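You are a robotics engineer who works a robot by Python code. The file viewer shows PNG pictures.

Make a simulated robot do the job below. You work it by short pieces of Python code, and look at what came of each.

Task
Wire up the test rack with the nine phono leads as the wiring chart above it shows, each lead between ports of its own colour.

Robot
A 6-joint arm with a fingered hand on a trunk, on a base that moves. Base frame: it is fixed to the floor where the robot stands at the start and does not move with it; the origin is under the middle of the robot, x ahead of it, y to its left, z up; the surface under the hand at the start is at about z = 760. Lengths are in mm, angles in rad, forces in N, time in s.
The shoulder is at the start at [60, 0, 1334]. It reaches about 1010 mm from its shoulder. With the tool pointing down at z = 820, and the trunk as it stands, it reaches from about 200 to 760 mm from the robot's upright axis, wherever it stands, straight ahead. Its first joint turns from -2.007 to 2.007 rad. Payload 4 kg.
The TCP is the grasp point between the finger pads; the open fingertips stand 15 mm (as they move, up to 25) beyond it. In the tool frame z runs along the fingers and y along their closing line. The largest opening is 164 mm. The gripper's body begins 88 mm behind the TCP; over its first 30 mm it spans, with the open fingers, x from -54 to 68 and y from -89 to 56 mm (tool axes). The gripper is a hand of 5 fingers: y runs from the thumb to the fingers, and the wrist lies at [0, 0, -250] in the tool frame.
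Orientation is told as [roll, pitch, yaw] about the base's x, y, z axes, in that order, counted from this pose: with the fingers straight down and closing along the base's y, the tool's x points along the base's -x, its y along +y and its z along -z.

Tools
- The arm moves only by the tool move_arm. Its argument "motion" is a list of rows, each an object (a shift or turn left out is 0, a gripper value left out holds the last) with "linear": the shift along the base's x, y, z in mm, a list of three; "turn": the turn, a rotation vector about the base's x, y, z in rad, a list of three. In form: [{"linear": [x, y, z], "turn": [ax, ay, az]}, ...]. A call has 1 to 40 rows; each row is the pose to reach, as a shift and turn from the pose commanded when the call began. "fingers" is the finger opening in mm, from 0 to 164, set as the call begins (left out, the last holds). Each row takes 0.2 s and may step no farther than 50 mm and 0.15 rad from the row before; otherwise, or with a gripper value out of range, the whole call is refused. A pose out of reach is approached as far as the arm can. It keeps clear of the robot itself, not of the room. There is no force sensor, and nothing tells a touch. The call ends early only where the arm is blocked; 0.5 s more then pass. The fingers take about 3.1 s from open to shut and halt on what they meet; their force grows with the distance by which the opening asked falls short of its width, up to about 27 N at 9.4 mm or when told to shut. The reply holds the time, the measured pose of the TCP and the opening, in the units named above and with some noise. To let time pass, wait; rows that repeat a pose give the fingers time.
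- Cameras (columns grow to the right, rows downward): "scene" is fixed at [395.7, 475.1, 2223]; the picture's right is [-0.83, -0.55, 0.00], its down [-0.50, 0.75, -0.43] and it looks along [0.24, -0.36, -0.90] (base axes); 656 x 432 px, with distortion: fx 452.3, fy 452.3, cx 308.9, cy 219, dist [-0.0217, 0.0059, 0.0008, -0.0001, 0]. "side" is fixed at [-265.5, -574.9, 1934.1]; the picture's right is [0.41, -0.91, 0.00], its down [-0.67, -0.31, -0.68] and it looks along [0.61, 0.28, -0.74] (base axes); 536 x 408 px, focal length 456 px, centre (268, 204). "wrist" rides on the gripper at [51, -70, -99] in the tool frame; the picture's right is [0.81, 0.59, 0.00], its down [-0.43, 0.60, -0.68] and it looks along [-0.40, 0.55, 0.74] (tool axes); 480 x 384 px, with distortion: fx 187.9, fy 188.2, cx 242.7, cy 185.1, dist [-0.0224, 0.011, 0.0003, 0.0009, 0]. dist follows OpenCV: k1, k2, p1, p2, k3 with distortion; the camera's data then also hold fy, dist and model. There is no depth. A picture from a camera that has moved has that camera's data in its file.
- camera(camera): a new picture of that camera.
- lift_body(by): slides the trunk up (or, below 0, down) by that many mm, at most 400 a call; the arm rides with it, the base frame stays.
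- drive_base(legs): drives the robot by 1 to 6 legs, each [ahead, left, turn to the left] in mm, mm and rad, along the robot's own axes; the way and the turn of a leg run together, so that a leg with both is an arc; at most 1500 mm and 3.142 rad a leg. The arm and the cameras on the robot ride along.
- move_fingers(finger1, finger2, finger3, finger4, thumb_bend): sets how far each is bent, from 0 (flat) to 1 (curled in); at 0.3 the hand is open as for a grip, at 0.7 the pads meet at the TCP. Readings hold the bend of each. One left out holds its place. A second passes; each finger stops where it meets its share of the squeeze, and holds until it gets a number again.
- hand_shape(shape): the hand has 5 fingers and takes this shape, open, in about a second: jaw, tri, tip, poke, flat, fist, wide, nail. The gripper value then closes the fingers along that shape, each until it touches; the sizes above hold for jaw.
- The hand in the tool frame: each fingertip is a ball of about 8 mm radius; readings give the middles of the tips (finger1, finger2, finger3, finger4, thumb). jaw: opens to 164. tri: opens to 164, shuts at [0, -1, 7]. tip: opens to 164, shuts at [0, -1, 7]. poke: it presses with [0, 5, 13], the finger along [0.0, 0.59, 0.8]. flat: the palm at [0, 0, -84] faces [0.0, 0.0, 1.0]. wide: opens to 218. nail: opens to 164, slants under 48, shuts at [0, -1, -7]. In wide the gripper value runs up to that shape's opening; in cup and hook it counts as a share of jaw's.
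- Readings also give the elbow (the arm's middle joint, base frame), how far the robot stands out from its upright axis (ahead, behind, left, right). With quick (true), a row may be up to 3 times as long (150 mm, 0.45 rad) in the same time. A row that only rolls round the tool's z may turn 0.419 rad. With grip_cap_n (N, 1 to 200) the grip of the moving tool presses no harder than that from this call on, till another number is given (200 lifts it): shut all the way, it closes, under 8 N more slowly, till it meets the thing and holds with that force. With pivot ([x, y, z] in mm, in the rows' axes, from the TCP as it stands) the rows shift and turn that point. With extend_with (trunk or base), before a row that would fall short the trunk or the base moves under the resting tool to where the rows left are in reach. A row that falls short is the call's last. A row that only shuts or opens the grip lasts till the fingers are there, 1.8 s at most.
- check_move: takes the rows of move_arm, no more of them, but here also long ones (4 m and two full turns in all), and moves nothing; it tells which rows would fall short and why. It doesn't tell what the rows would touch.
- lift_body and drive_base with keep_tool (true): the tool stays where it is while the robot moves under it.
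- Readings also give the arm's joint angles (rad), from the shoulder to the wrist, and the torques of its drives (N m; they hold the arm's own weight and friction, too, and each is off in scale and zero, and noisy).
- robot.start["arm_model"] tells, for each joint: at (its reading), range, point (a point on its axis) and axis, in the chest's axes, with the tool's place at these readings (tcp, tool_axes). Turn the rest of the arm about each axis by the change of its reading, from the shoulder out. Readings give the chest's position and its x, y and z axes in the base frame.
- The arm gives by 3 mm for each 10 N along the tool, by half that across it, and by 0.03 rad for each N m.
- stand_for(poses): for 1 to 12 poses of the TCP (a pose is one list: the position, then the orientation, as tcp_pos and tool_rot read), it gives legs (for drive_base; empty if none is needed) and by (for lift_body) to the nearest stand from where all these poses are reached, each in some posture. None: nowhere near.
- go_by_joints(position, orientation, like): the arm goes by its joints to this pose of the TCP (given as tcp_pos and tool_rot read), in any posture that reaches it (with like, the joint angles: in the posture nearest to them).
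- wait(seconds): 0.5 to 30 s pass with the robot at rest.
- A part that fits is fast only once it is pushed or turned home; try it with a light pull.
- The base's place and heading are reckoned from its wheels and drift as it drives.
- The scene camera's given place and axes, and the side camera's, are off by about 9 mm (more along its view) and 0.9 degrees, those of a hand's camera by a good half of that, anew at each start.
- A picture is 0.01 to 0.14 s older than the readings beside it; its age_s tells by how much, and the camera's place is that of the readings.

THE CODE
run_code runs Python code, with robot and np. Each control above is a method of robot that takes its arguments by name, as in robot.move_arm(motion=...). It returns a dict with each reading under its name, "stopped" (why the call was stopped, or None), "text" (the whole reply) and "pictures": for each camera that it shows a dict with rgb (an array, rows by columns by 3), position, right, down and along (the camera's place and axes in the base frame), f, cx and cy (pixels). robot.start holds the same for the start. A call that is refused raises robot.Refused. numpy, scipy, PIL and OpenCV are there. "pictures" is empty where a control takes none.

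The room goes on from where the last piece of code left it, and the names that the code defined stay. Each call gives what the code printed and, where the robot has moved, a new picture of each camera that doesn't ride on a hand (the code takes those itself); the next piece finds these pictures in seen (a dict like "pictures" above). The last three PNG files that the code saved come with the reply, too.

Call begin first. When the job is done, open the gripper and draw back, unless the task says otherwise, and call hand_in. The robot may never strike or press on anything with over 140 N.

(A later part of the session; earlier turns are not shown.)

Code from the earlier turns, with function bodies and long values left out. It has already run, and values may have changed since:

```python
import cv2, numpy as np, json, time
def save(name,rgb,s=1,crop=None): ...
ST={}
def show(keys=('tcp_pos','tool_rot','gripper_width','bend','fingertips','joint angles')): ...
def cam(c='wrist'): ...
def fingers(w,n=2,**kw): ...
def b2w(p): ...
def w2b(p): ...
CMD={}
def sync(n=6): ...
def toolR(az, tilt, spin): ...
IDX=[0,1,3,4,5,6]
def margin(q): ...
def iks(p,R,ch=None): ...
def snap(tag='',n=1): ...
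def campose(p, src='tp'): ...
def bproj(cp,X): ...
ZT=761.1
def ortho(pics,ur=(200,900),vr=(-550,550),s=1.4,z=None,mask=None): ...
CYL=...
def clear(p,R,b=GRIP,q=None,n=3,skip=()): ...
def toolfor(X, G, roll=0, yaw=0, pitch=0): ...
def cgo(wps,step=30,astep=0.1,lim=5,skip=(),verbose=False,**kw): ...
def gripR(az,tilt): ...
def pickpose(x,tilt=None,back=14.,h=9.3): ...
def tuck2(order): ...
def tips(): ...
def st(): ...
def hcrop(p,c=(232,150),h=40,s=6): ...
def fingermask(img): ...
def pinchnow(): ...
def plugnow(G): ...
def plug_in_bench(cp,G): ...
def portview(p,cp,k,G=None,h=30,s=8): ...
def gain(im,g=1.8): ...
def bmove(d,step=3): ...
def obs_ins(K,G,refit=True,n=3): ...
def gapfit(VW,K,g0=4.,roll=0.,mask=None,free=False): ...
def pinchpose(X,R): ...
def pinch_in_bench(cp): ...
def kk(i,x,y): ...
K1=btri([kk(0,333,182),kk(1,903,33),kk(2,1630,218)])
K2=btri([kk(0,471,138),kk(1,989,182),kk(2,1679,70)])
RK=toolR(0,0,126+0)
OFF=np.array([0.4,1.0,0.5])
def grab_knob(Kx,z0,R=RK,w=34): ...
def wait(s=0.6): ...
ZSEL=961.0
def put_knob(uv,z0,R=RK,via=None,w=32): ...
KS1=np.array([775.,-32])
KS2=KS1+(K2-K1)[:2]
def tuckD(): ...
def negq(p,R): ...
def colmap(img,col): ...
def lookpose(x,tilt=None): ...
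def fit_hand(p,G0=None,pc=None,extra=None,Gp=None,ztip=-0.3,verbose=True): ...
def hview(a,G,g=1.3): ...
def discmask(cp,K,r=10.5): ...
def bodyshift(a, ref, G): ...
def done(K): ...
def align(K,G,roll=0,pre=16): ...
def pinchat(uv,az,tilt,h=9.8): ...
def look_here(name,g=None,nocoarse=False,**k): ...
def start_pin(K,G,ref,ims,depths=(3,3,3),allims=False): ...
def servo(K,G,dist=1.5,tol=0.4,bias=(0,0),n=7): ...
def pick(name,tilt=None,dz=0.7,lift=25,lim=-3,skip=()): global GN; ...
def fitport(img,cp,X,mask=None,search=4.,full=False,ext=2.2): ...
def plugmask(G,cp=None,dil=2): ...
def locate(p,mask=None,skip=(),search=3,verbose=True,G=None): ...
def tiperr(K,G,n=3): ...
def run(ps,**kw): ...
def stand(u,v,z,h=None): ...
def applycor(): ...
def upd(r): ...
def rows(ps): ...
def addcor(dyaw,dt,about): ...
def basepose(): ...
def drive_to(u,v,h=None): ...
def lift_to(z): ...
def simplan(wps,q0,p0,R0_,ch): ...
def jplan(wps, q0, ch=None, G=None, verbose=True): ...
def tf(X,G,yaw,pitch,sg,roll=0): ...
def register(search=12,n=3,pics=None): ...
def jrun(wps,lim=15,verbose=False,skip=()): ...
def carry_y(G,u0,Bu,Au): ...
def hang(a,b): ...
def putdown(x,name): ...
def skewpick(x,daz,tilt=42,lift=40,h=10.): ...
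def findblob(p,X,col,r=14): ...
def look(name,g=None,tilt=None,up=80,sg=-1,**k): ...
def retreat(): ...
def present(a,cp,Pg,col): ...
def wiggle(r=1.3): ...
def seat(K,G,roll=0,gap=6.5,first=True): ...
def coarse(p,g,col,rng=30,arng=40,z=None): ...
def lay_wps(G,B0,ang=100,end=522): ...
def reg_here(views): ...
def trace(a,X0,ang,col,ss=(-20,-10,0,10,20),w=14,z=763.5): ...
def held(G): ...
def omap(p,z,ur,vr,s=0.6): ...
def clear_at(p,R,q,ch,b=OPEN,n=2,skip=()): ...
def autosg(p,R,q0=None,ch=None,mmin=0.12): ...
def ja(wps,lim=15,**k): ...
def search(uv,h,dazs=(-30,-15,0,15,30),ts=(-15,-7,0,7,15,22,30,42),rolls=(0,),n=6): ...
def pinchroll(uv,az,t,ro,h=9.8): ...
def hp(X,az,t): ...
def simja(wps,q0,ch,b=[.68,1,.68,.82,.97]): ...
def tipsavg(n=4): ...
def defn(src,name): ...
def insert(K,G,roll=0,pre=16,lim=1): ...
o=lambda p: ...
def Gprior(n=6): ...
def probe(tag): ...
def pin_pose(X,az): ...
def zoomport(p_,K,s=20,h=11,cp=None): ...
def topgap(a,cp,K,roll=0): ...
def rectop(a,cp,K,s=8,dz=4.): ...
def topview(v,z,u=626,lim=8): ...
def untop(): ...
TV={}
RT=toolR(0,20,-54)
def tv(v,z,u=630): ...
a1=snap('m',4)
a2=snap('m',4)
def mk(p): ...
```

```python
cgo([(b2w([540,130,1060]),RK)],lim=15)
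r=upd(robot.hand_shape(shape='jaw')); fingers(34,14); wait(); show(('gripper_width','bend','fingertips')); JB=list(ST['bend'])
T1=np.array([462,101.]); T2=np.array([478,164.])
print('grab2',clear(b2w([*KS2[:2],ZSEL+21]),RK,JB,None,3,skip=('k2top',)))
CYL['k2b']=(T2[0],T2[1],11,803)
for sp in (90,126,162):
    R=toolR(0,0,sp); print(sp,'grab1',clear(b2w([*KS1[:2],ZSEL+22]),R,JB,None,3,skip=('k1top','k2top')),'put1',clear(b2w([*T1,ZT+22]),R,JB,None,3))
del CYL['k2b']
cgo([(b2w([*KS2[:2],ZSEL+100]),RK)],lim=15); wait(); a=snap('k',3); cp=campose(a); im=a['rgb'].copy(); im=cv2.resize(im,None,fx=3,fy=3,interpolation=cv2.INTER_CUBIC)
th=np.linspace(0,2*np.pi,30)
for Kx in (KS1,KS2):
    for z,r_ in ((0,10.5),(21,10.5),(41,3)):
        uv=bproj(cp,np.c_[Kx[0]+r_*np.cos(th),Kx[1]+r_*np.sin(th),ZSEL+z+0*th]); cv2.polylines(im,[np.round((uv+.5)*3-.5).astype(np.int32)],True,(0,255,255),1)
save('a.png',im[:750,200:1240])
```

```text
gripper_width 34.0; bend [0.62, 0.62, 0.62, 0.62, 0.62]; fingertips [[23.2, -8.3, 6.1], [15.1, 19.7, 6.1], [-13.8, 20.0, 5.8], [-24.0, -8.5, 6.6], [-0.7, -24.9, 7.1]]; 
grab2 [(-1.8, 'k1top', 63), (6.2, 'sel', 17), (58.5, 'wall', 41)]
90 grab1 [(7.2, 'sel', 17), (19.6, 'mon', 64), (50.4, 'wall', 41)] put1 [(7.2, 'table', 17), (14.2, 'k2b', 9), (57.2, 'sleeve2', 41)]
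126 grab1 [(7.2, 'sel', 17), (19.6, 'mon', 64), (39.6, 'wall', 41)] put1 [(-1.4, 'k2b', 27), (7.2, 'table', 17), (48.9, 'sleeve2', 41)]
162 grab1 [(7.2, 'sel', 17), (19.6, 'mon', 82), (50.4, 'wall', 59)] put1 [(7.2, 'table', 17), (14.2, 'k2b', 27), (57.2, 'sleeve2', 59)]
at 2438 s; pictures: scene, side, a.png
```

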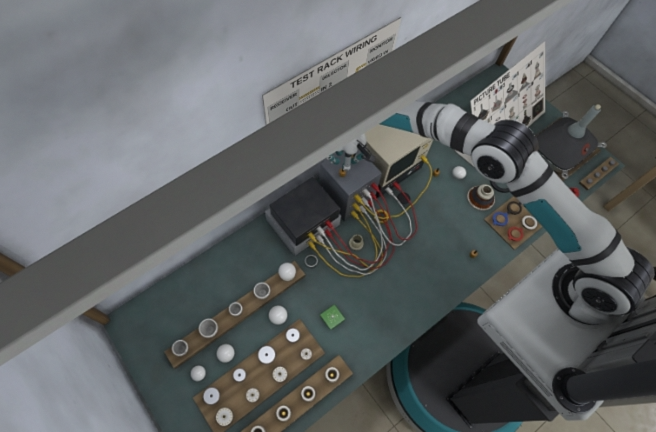

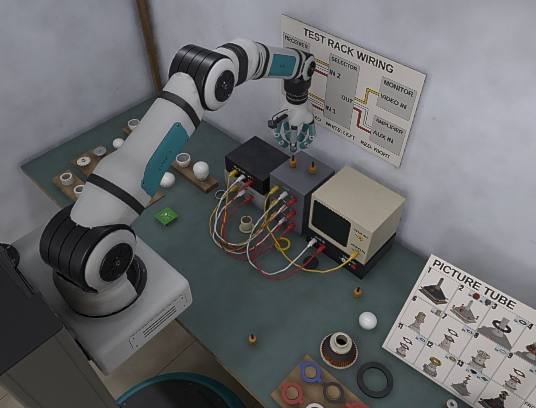

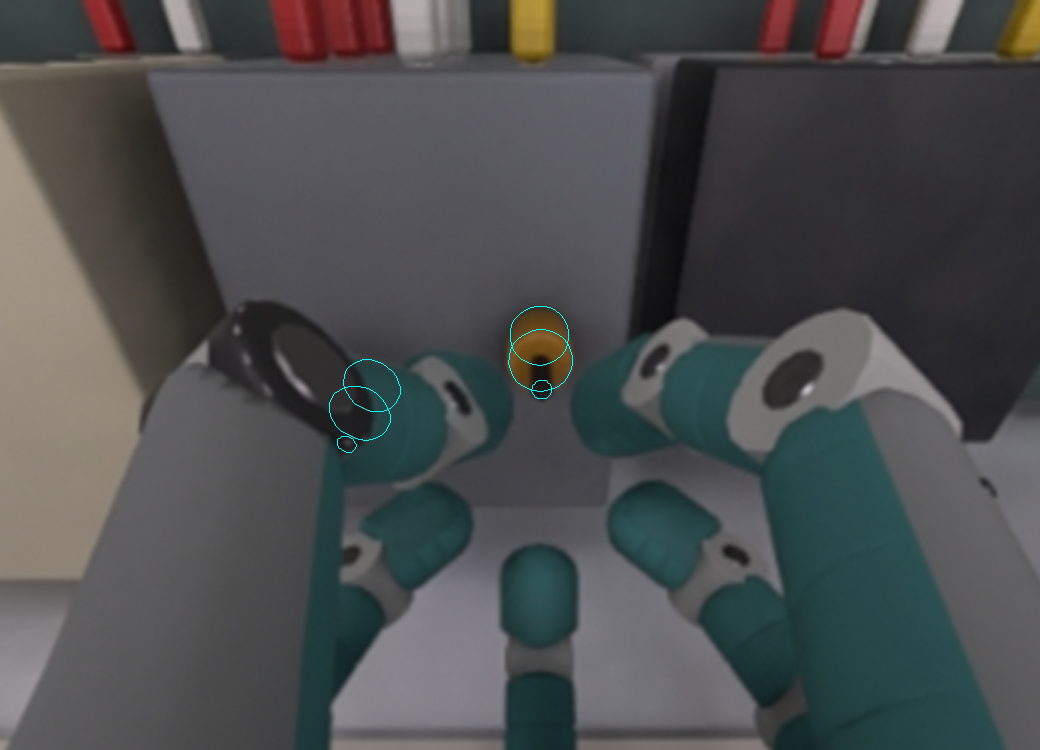

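```python
best=max([(clear(b2w([*KS2[:2],ZSEL+21]),toolR(0,0,sp),JB,None,1,skip=('k2top','sel'))[0][0],sp) for sp in (90,100,110,140,150,162)]); print(best)
R2=toolR(0,0,best[1]); del CYL['k2top']
def grab2(Kx,z0,R,h=21):
    fingers(34,6); p=b2w(np.r_[Kx[:2],z0+h]+[0,0,.5])
    cgo([(p+[0,0,70],R)],lim=15); wait()
    if np.linalg.norm(np.array(ST['tcp_pos'])-CMD['p'])>2.5: sync(8); cgo([(p+[0,0,70],R)],lim=15)
    cgo([(p,R)],step=10,lim=1); wait(); st()
    fingers(8,14,grip_cap_n=8); show(('gripper_width','bend','fingertips'))
    a=snap('k',2); cgo([(p+[0,0,60],R)],step=8,lim=1); wait(); b=snap('k',2); show(('gripper_width','bend','fingertips'))
    return np.hstack([hcrop(a,(243,170),60,4),hcrop(b,(243,170),60,4)])
im=grab2(KS2,ZSEL,R2); save('a.png',im); save('b.png',cam('side')['rgb'],6,(255,100,345,190))
```

```text
(16.3, 162)
bend [0.62, 0.62, 0.62, 0.62, 0.62] f1,f3 [23.2, -8.3, 6.1] [-13.8, 20.0, 5.8] err [-1.3  1.  -0.3] [2. 0. 3.]
gripper_width 19.2; bend [0.67, 0.66, 0.67, 0.67, 0.65]; fingertips [[15.1, -4.5, 6.1], [10.7, 12.3, 5.8], [-8.8, 13.5, 5.1], [-15.4, -6.0, 5.9], [-0.1, -16.1, 5.5]]; 
gripper_width 19.1; bend [0.67, 0.67, 0.67, 0.67, 0.65]; fingertips [[15.1, -4.5, 6.1], [10.7, 12.3, 5.8], [-8.8, 13.5, 5.1], [-15.4, -6.0, 5.9], [-0.1, -16.1, 5.5]];
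at 2451 s; pictures: scene, side, a.png, b.png
```

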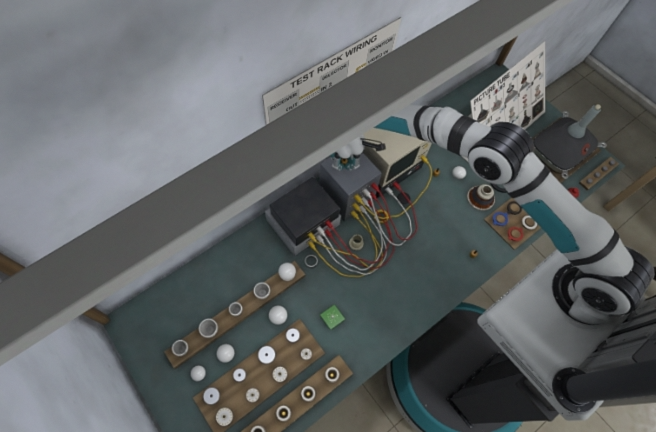

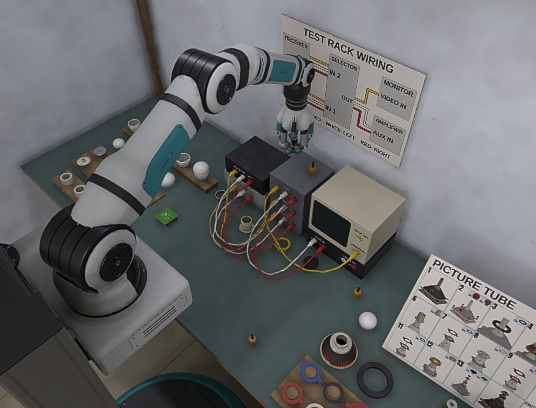

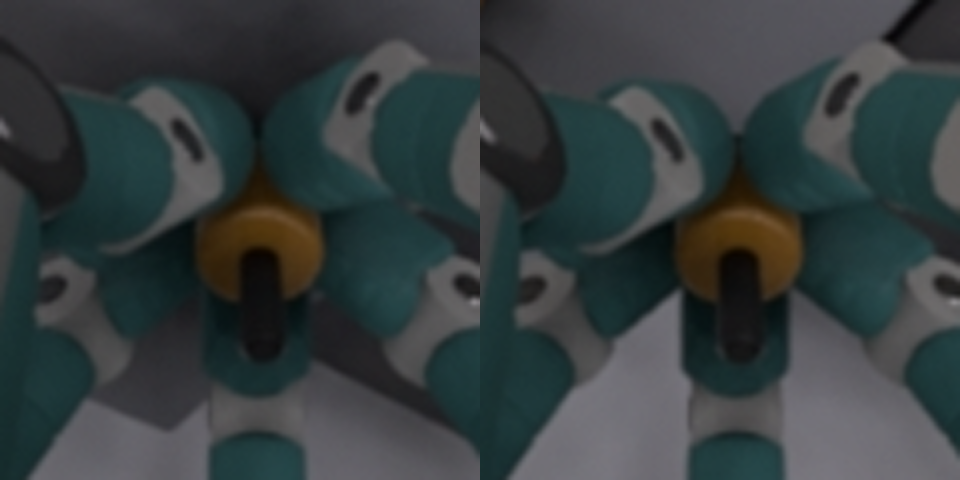

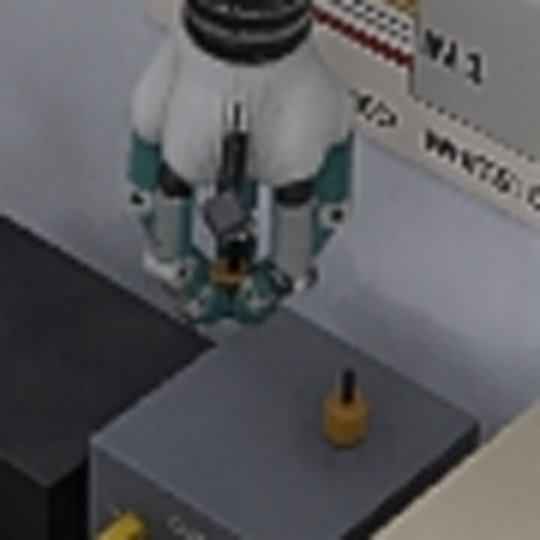

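```python
def put2(uv,z0,R,via,h=21,w=32):
    p=b2w(np.r_[uv,z0+h]+[0,0,.5])
    cgo([(b2w(v),R) for v in via],lim=15,step=25); cgo([(p+[0,0,50],R)],lim=10,step=20); wait(); show(('gripper_width',))
    if np.linalg.norm(np.array(ST['tcp_pos'])-CMD['p'])>2.5: sync(8); cgo([(p+[0,0,50],R)],lim=10)
    cgo([(p+[0,0,6],R)],step=10,lim=1); cgo([(p+[0,0,-0.5],R)],step=3,lim=-1); wait(); print(w2b(np.array(ST['tcp_pos'])-CMD['p']))
    fingers(w,8); a=snap('k',2); cgo([(p+[0,0,60],R)],step=10,lim=-1); wait(); b=snap('k',2)
    return np.hstack([hcrop(a,(243,160),60,4),hcrop(b,(243,130),60,4)])
im=put2(T2,ZT,R2,[(600,120,1040),(478,164,920)]); save('a.png',im); CYL['k2b']=(T2[0],T2[1],11,803)
cgo([(b2w([490,150,950]),R2),(b2w([600,60,1060]),R2),(b2w([*KS1[:2],ZSEL+100]),R2)],lim=15); wait()
a=snap('k',3); cp=campose(a); im=cv2.resize(a['rgb'],None,fx=3,fy=3,interpolation=cv2.INTER_CUBIC)
for z,r_ in ((0,10.5),(21,10.5),(41,3)):
    uv=bproj(cp,np.c_[KS1[0]+r_*np.cos(th),KS1[1]+r_*np.sin(th),ZSEL+z+0*th]); cv2.polylines(im,[np.round((uv+.5)*3-.5).astype(np.int32)],True,(0,255,255),1)
save('b.png',im[150:600,500:1000])
```

```text
gripper_width 19.1; 
[-0.798  1.215  0.891]
at 2470 s; pictures: scene, side, a.png, b.png
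```

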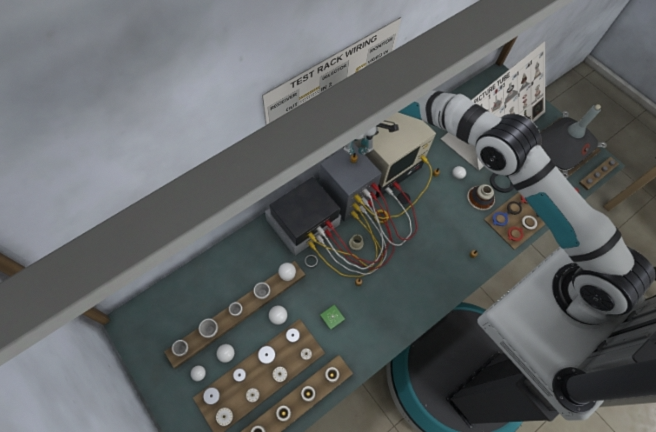

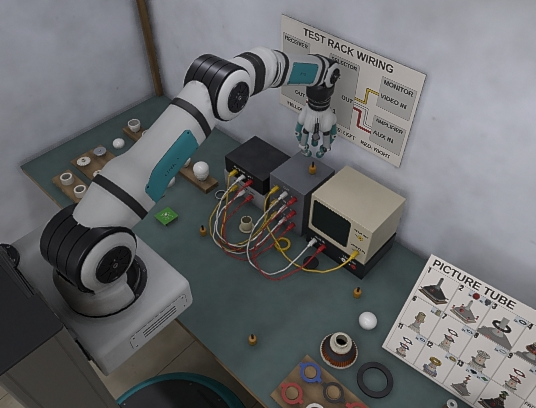

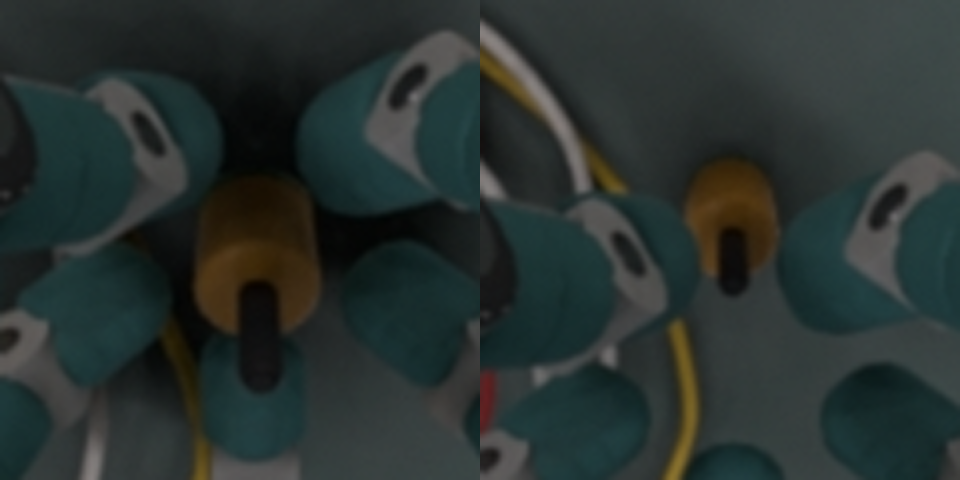

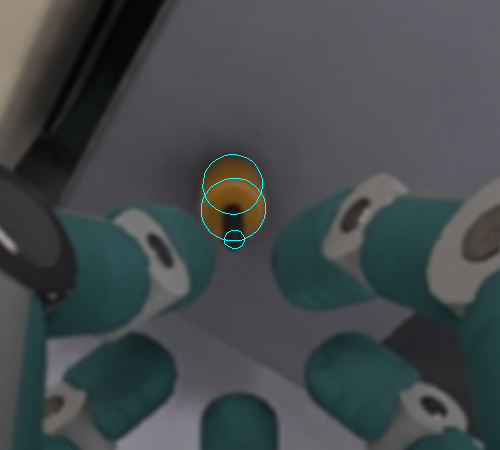

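```python
del CYL['k1top']
im1=grab2(KS1,ZSEL,R2,h=22.5)
if ST['gripper_width']<15: raise RuntimeError('not held')
im=put2(np.array([463,100.]),ZT,R2,[(600,40,1050),(463,100,940)],h=22.5,w=30); save('a.png',im); save('c.png',im1)
cgo([(b2w([460,100,930]),R2)],lim=10); wait(); a=snap('k',3); save('b.png',a['rgb'],2)
```

```text
bend [0.62, 0.62, 0.62, 0.62, 0.62] f1,f3 [23.9, -8.4, 5.5] [-14.8, 19.4, 6.5] err [-1.1  0.7  0.5] [2. 0. 3.]
gripper_width 15.2; bend [0.67, 0.66, 0.66, 0.67, 0.66]; fingertips [[15.2, -5.2, 5.7], [9.5, 13.4, 6.3], [-9.0, 13.0, 6.4], [-14.2, -4.8, 5.5], [-0.9, -15.3, 6.3]]; 
gripper_width 15.1; bend [0.67, 0.66, 0.66, 0.67, 0.66]; fingertips [[14.2, -4.4, 6.1], [9.4, 13.0, 7.3], [-9.9, 13.6, 5.6], [-14.7, -5.5, 5.8], [-0.9, -15.3, 6.3]]; 
gripper_width 15.5; 
[-0.668  0.458  0.491]
at 2496 s; pictures: scene, side, a.png, c.png, b.png
```

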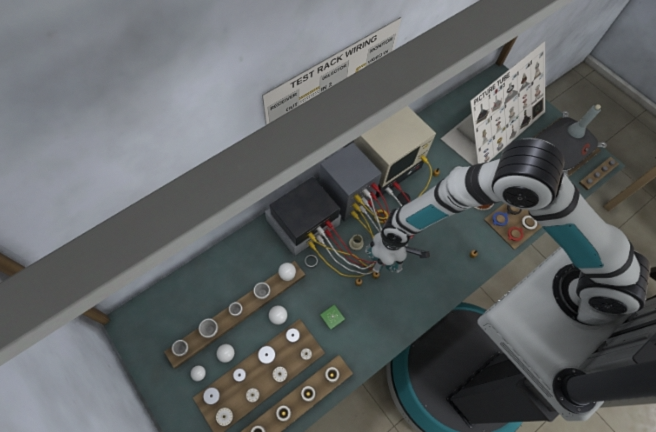

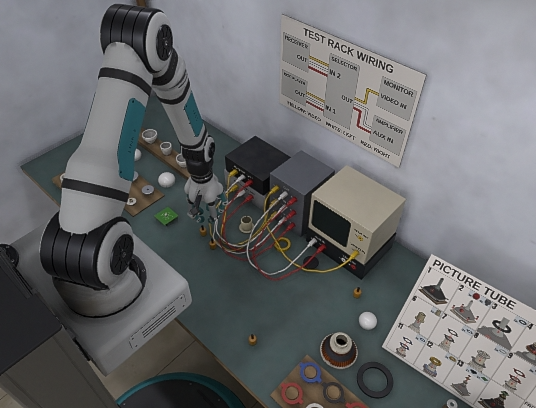

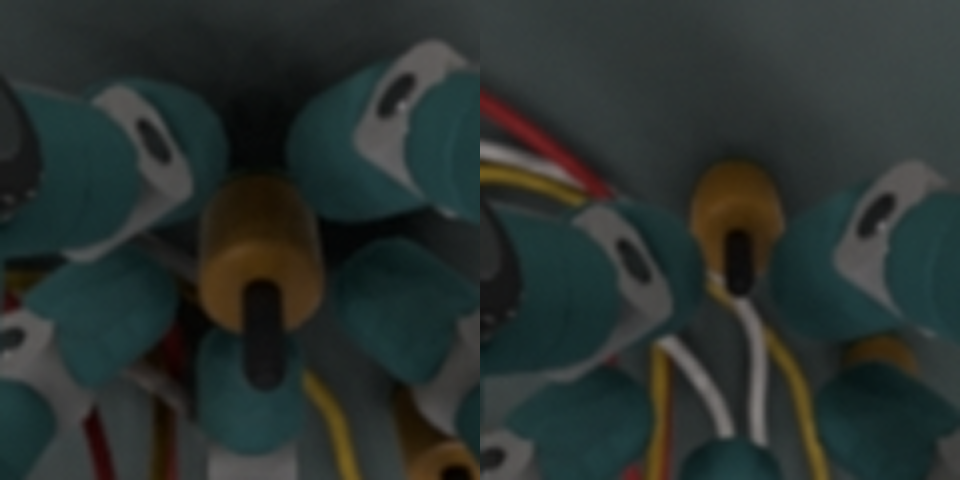

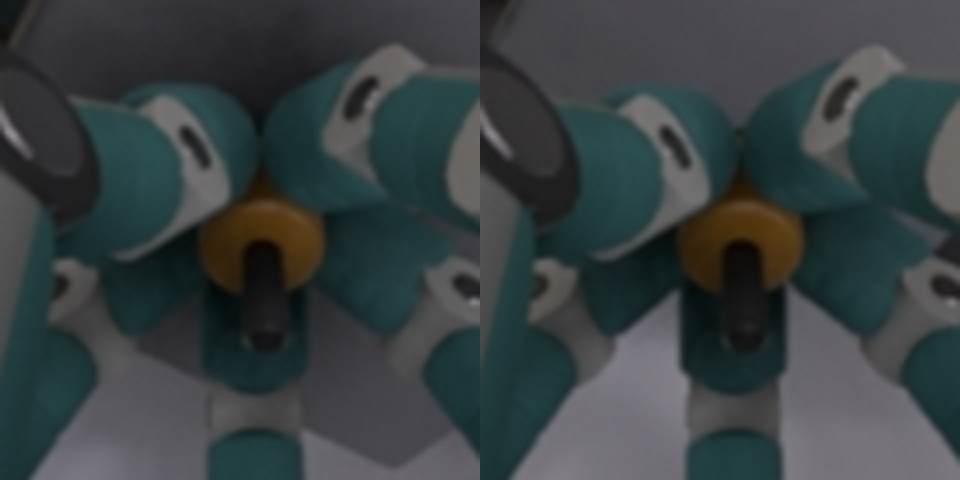

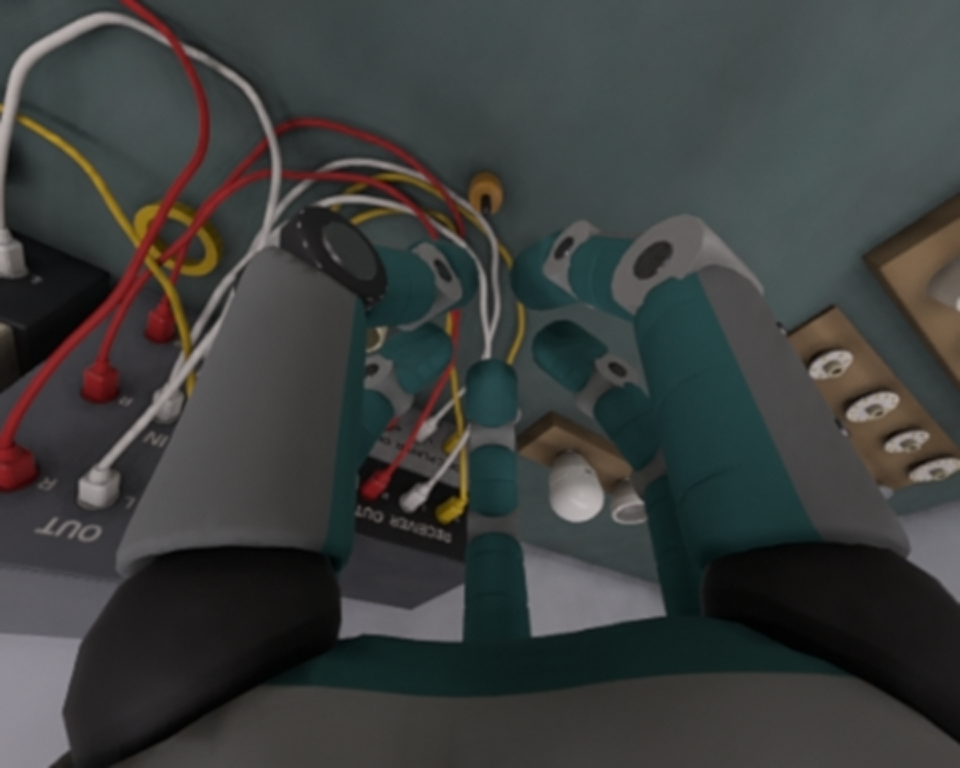

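```python
cgo([(b2w([480,40,1040]),R2)],lim=15); fingers(90,10,grip_cap_n=200)
drive_to(-170,-110); wait(2)
ja([(b2w([400,-60,1080]),toolR(0,40,126))],lim=20); wait(1); a=snap('f',4)
c=cam('scene'); s=cam('side'); S=robot.start['pictures']
def om(p): 
    q=dict(p); return ortho([q],ur=(221,900),vr=(-599,600),s=.75,z=ZT+10)
save('a.png',np.hstack([om(S['scene']),om(c)]))
save('b.png',np.hstack([cv2.resize(p['rgb'][:400,60:460],None,fx=2.2,fy=2.2,interpolation=cv2.INTER_CUBIC) for p in (S['side'],s)])); save('c.png',a['rgb'],2.5)
```

```text
base [-170.745 -111.764    0.791] -0.32071126892578333 None
at 2509 s; pictures: scene, side, a.png, b.png, c.png
```

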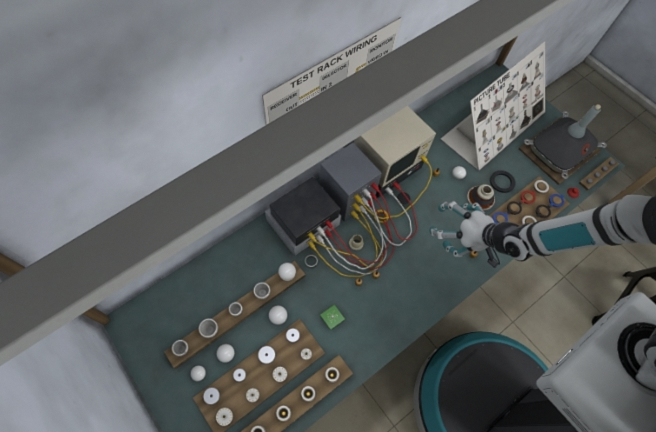

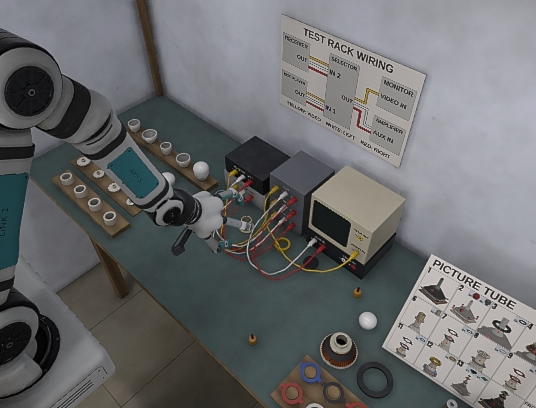

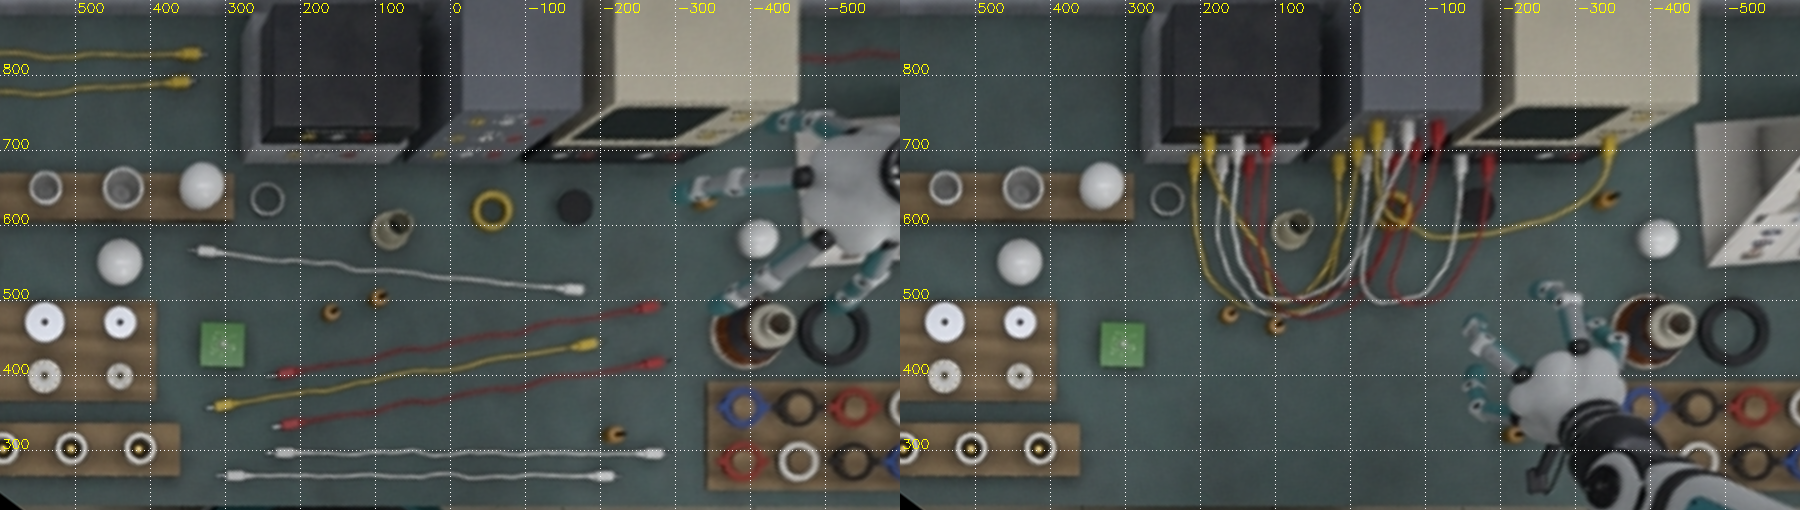

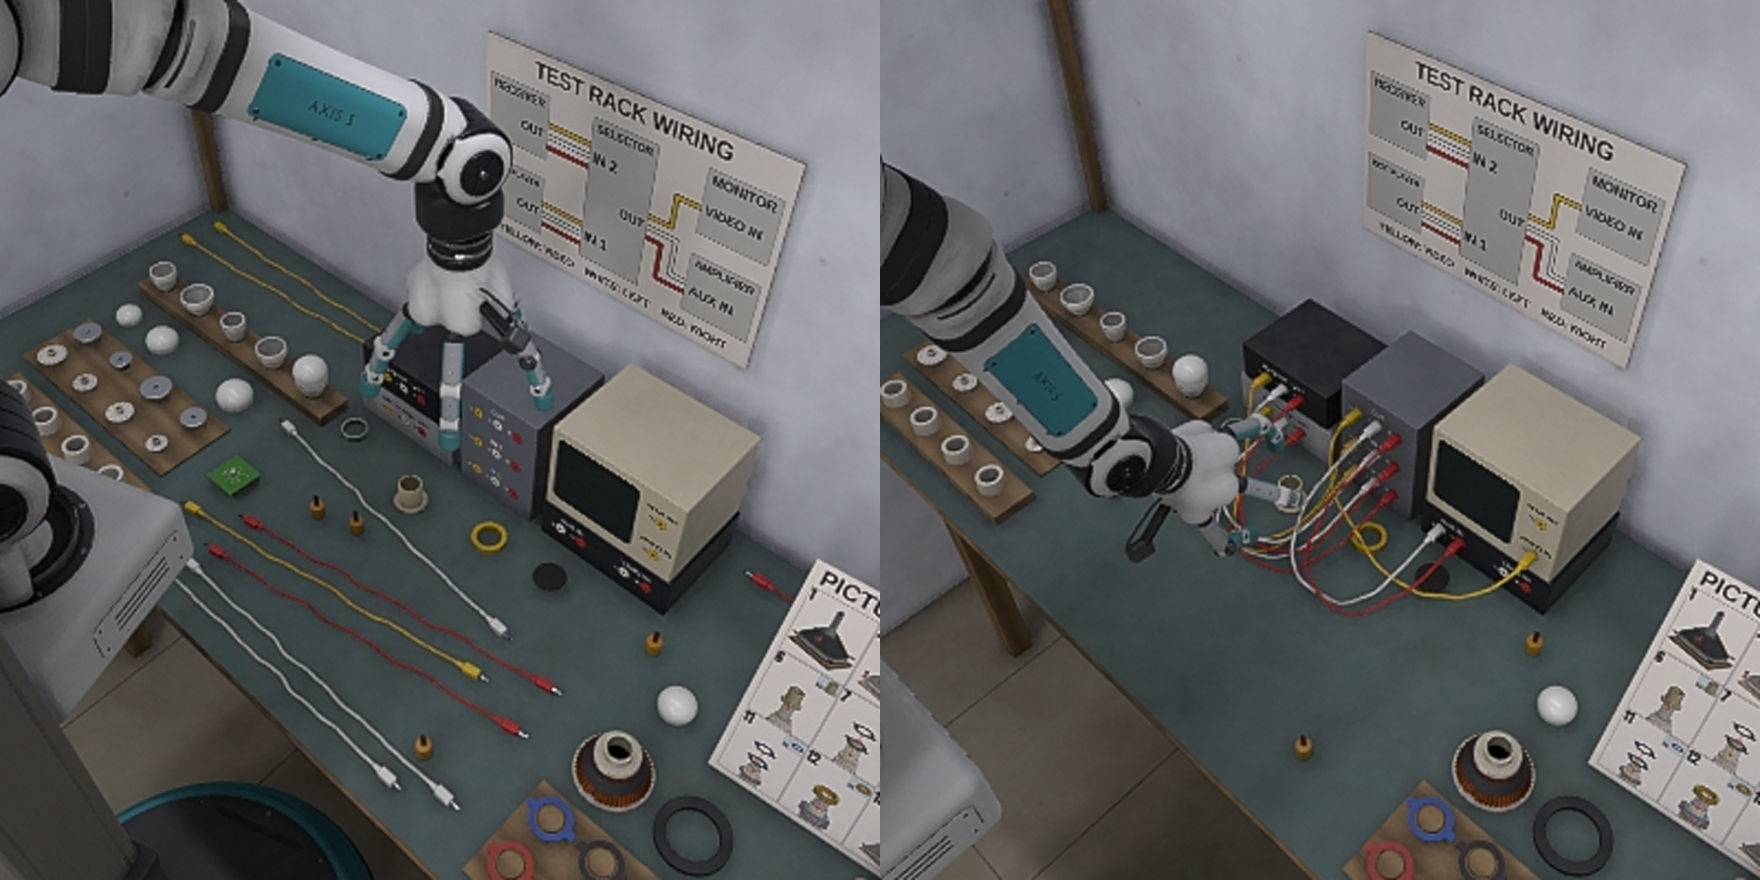

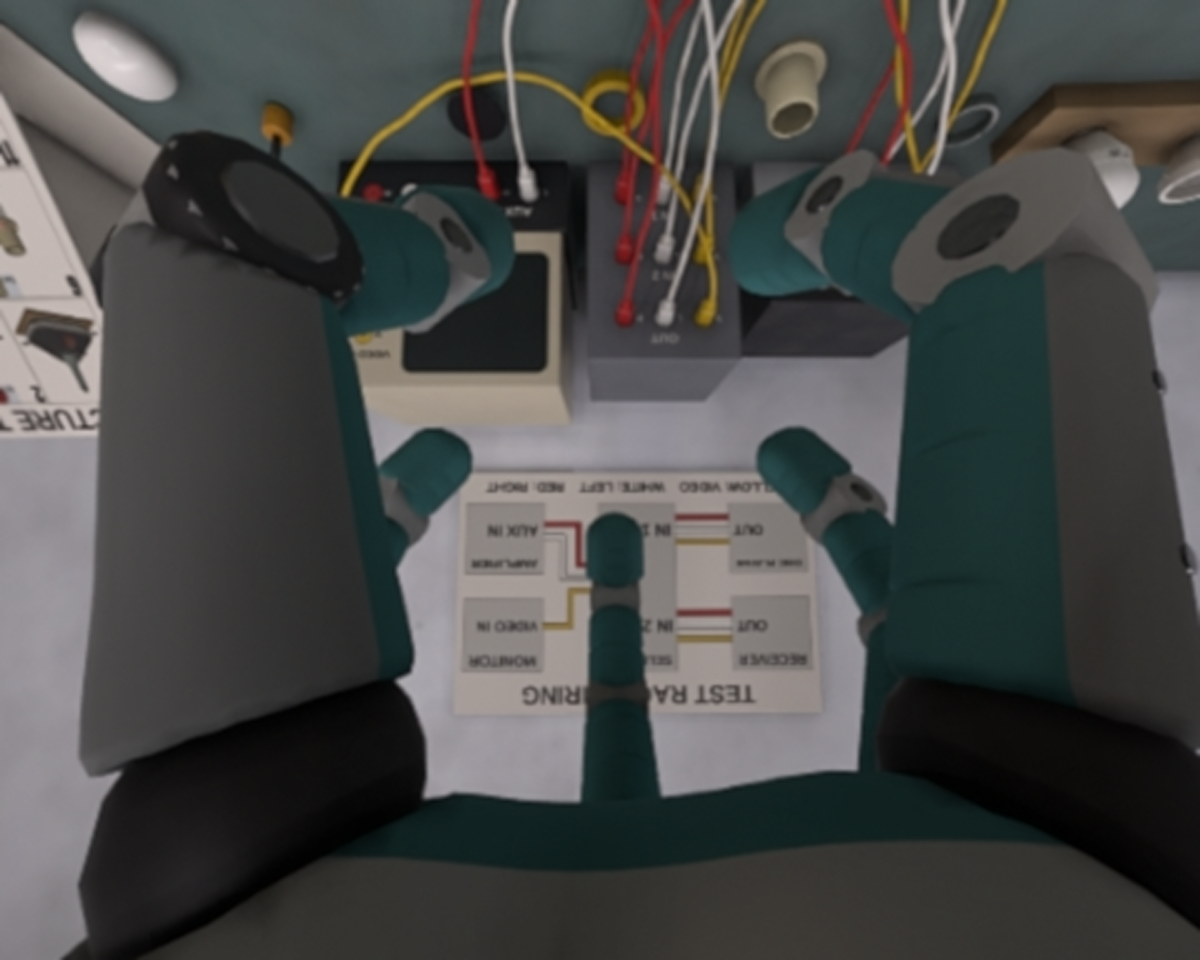

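Request:
hand_in()

```text
Handed in.
```

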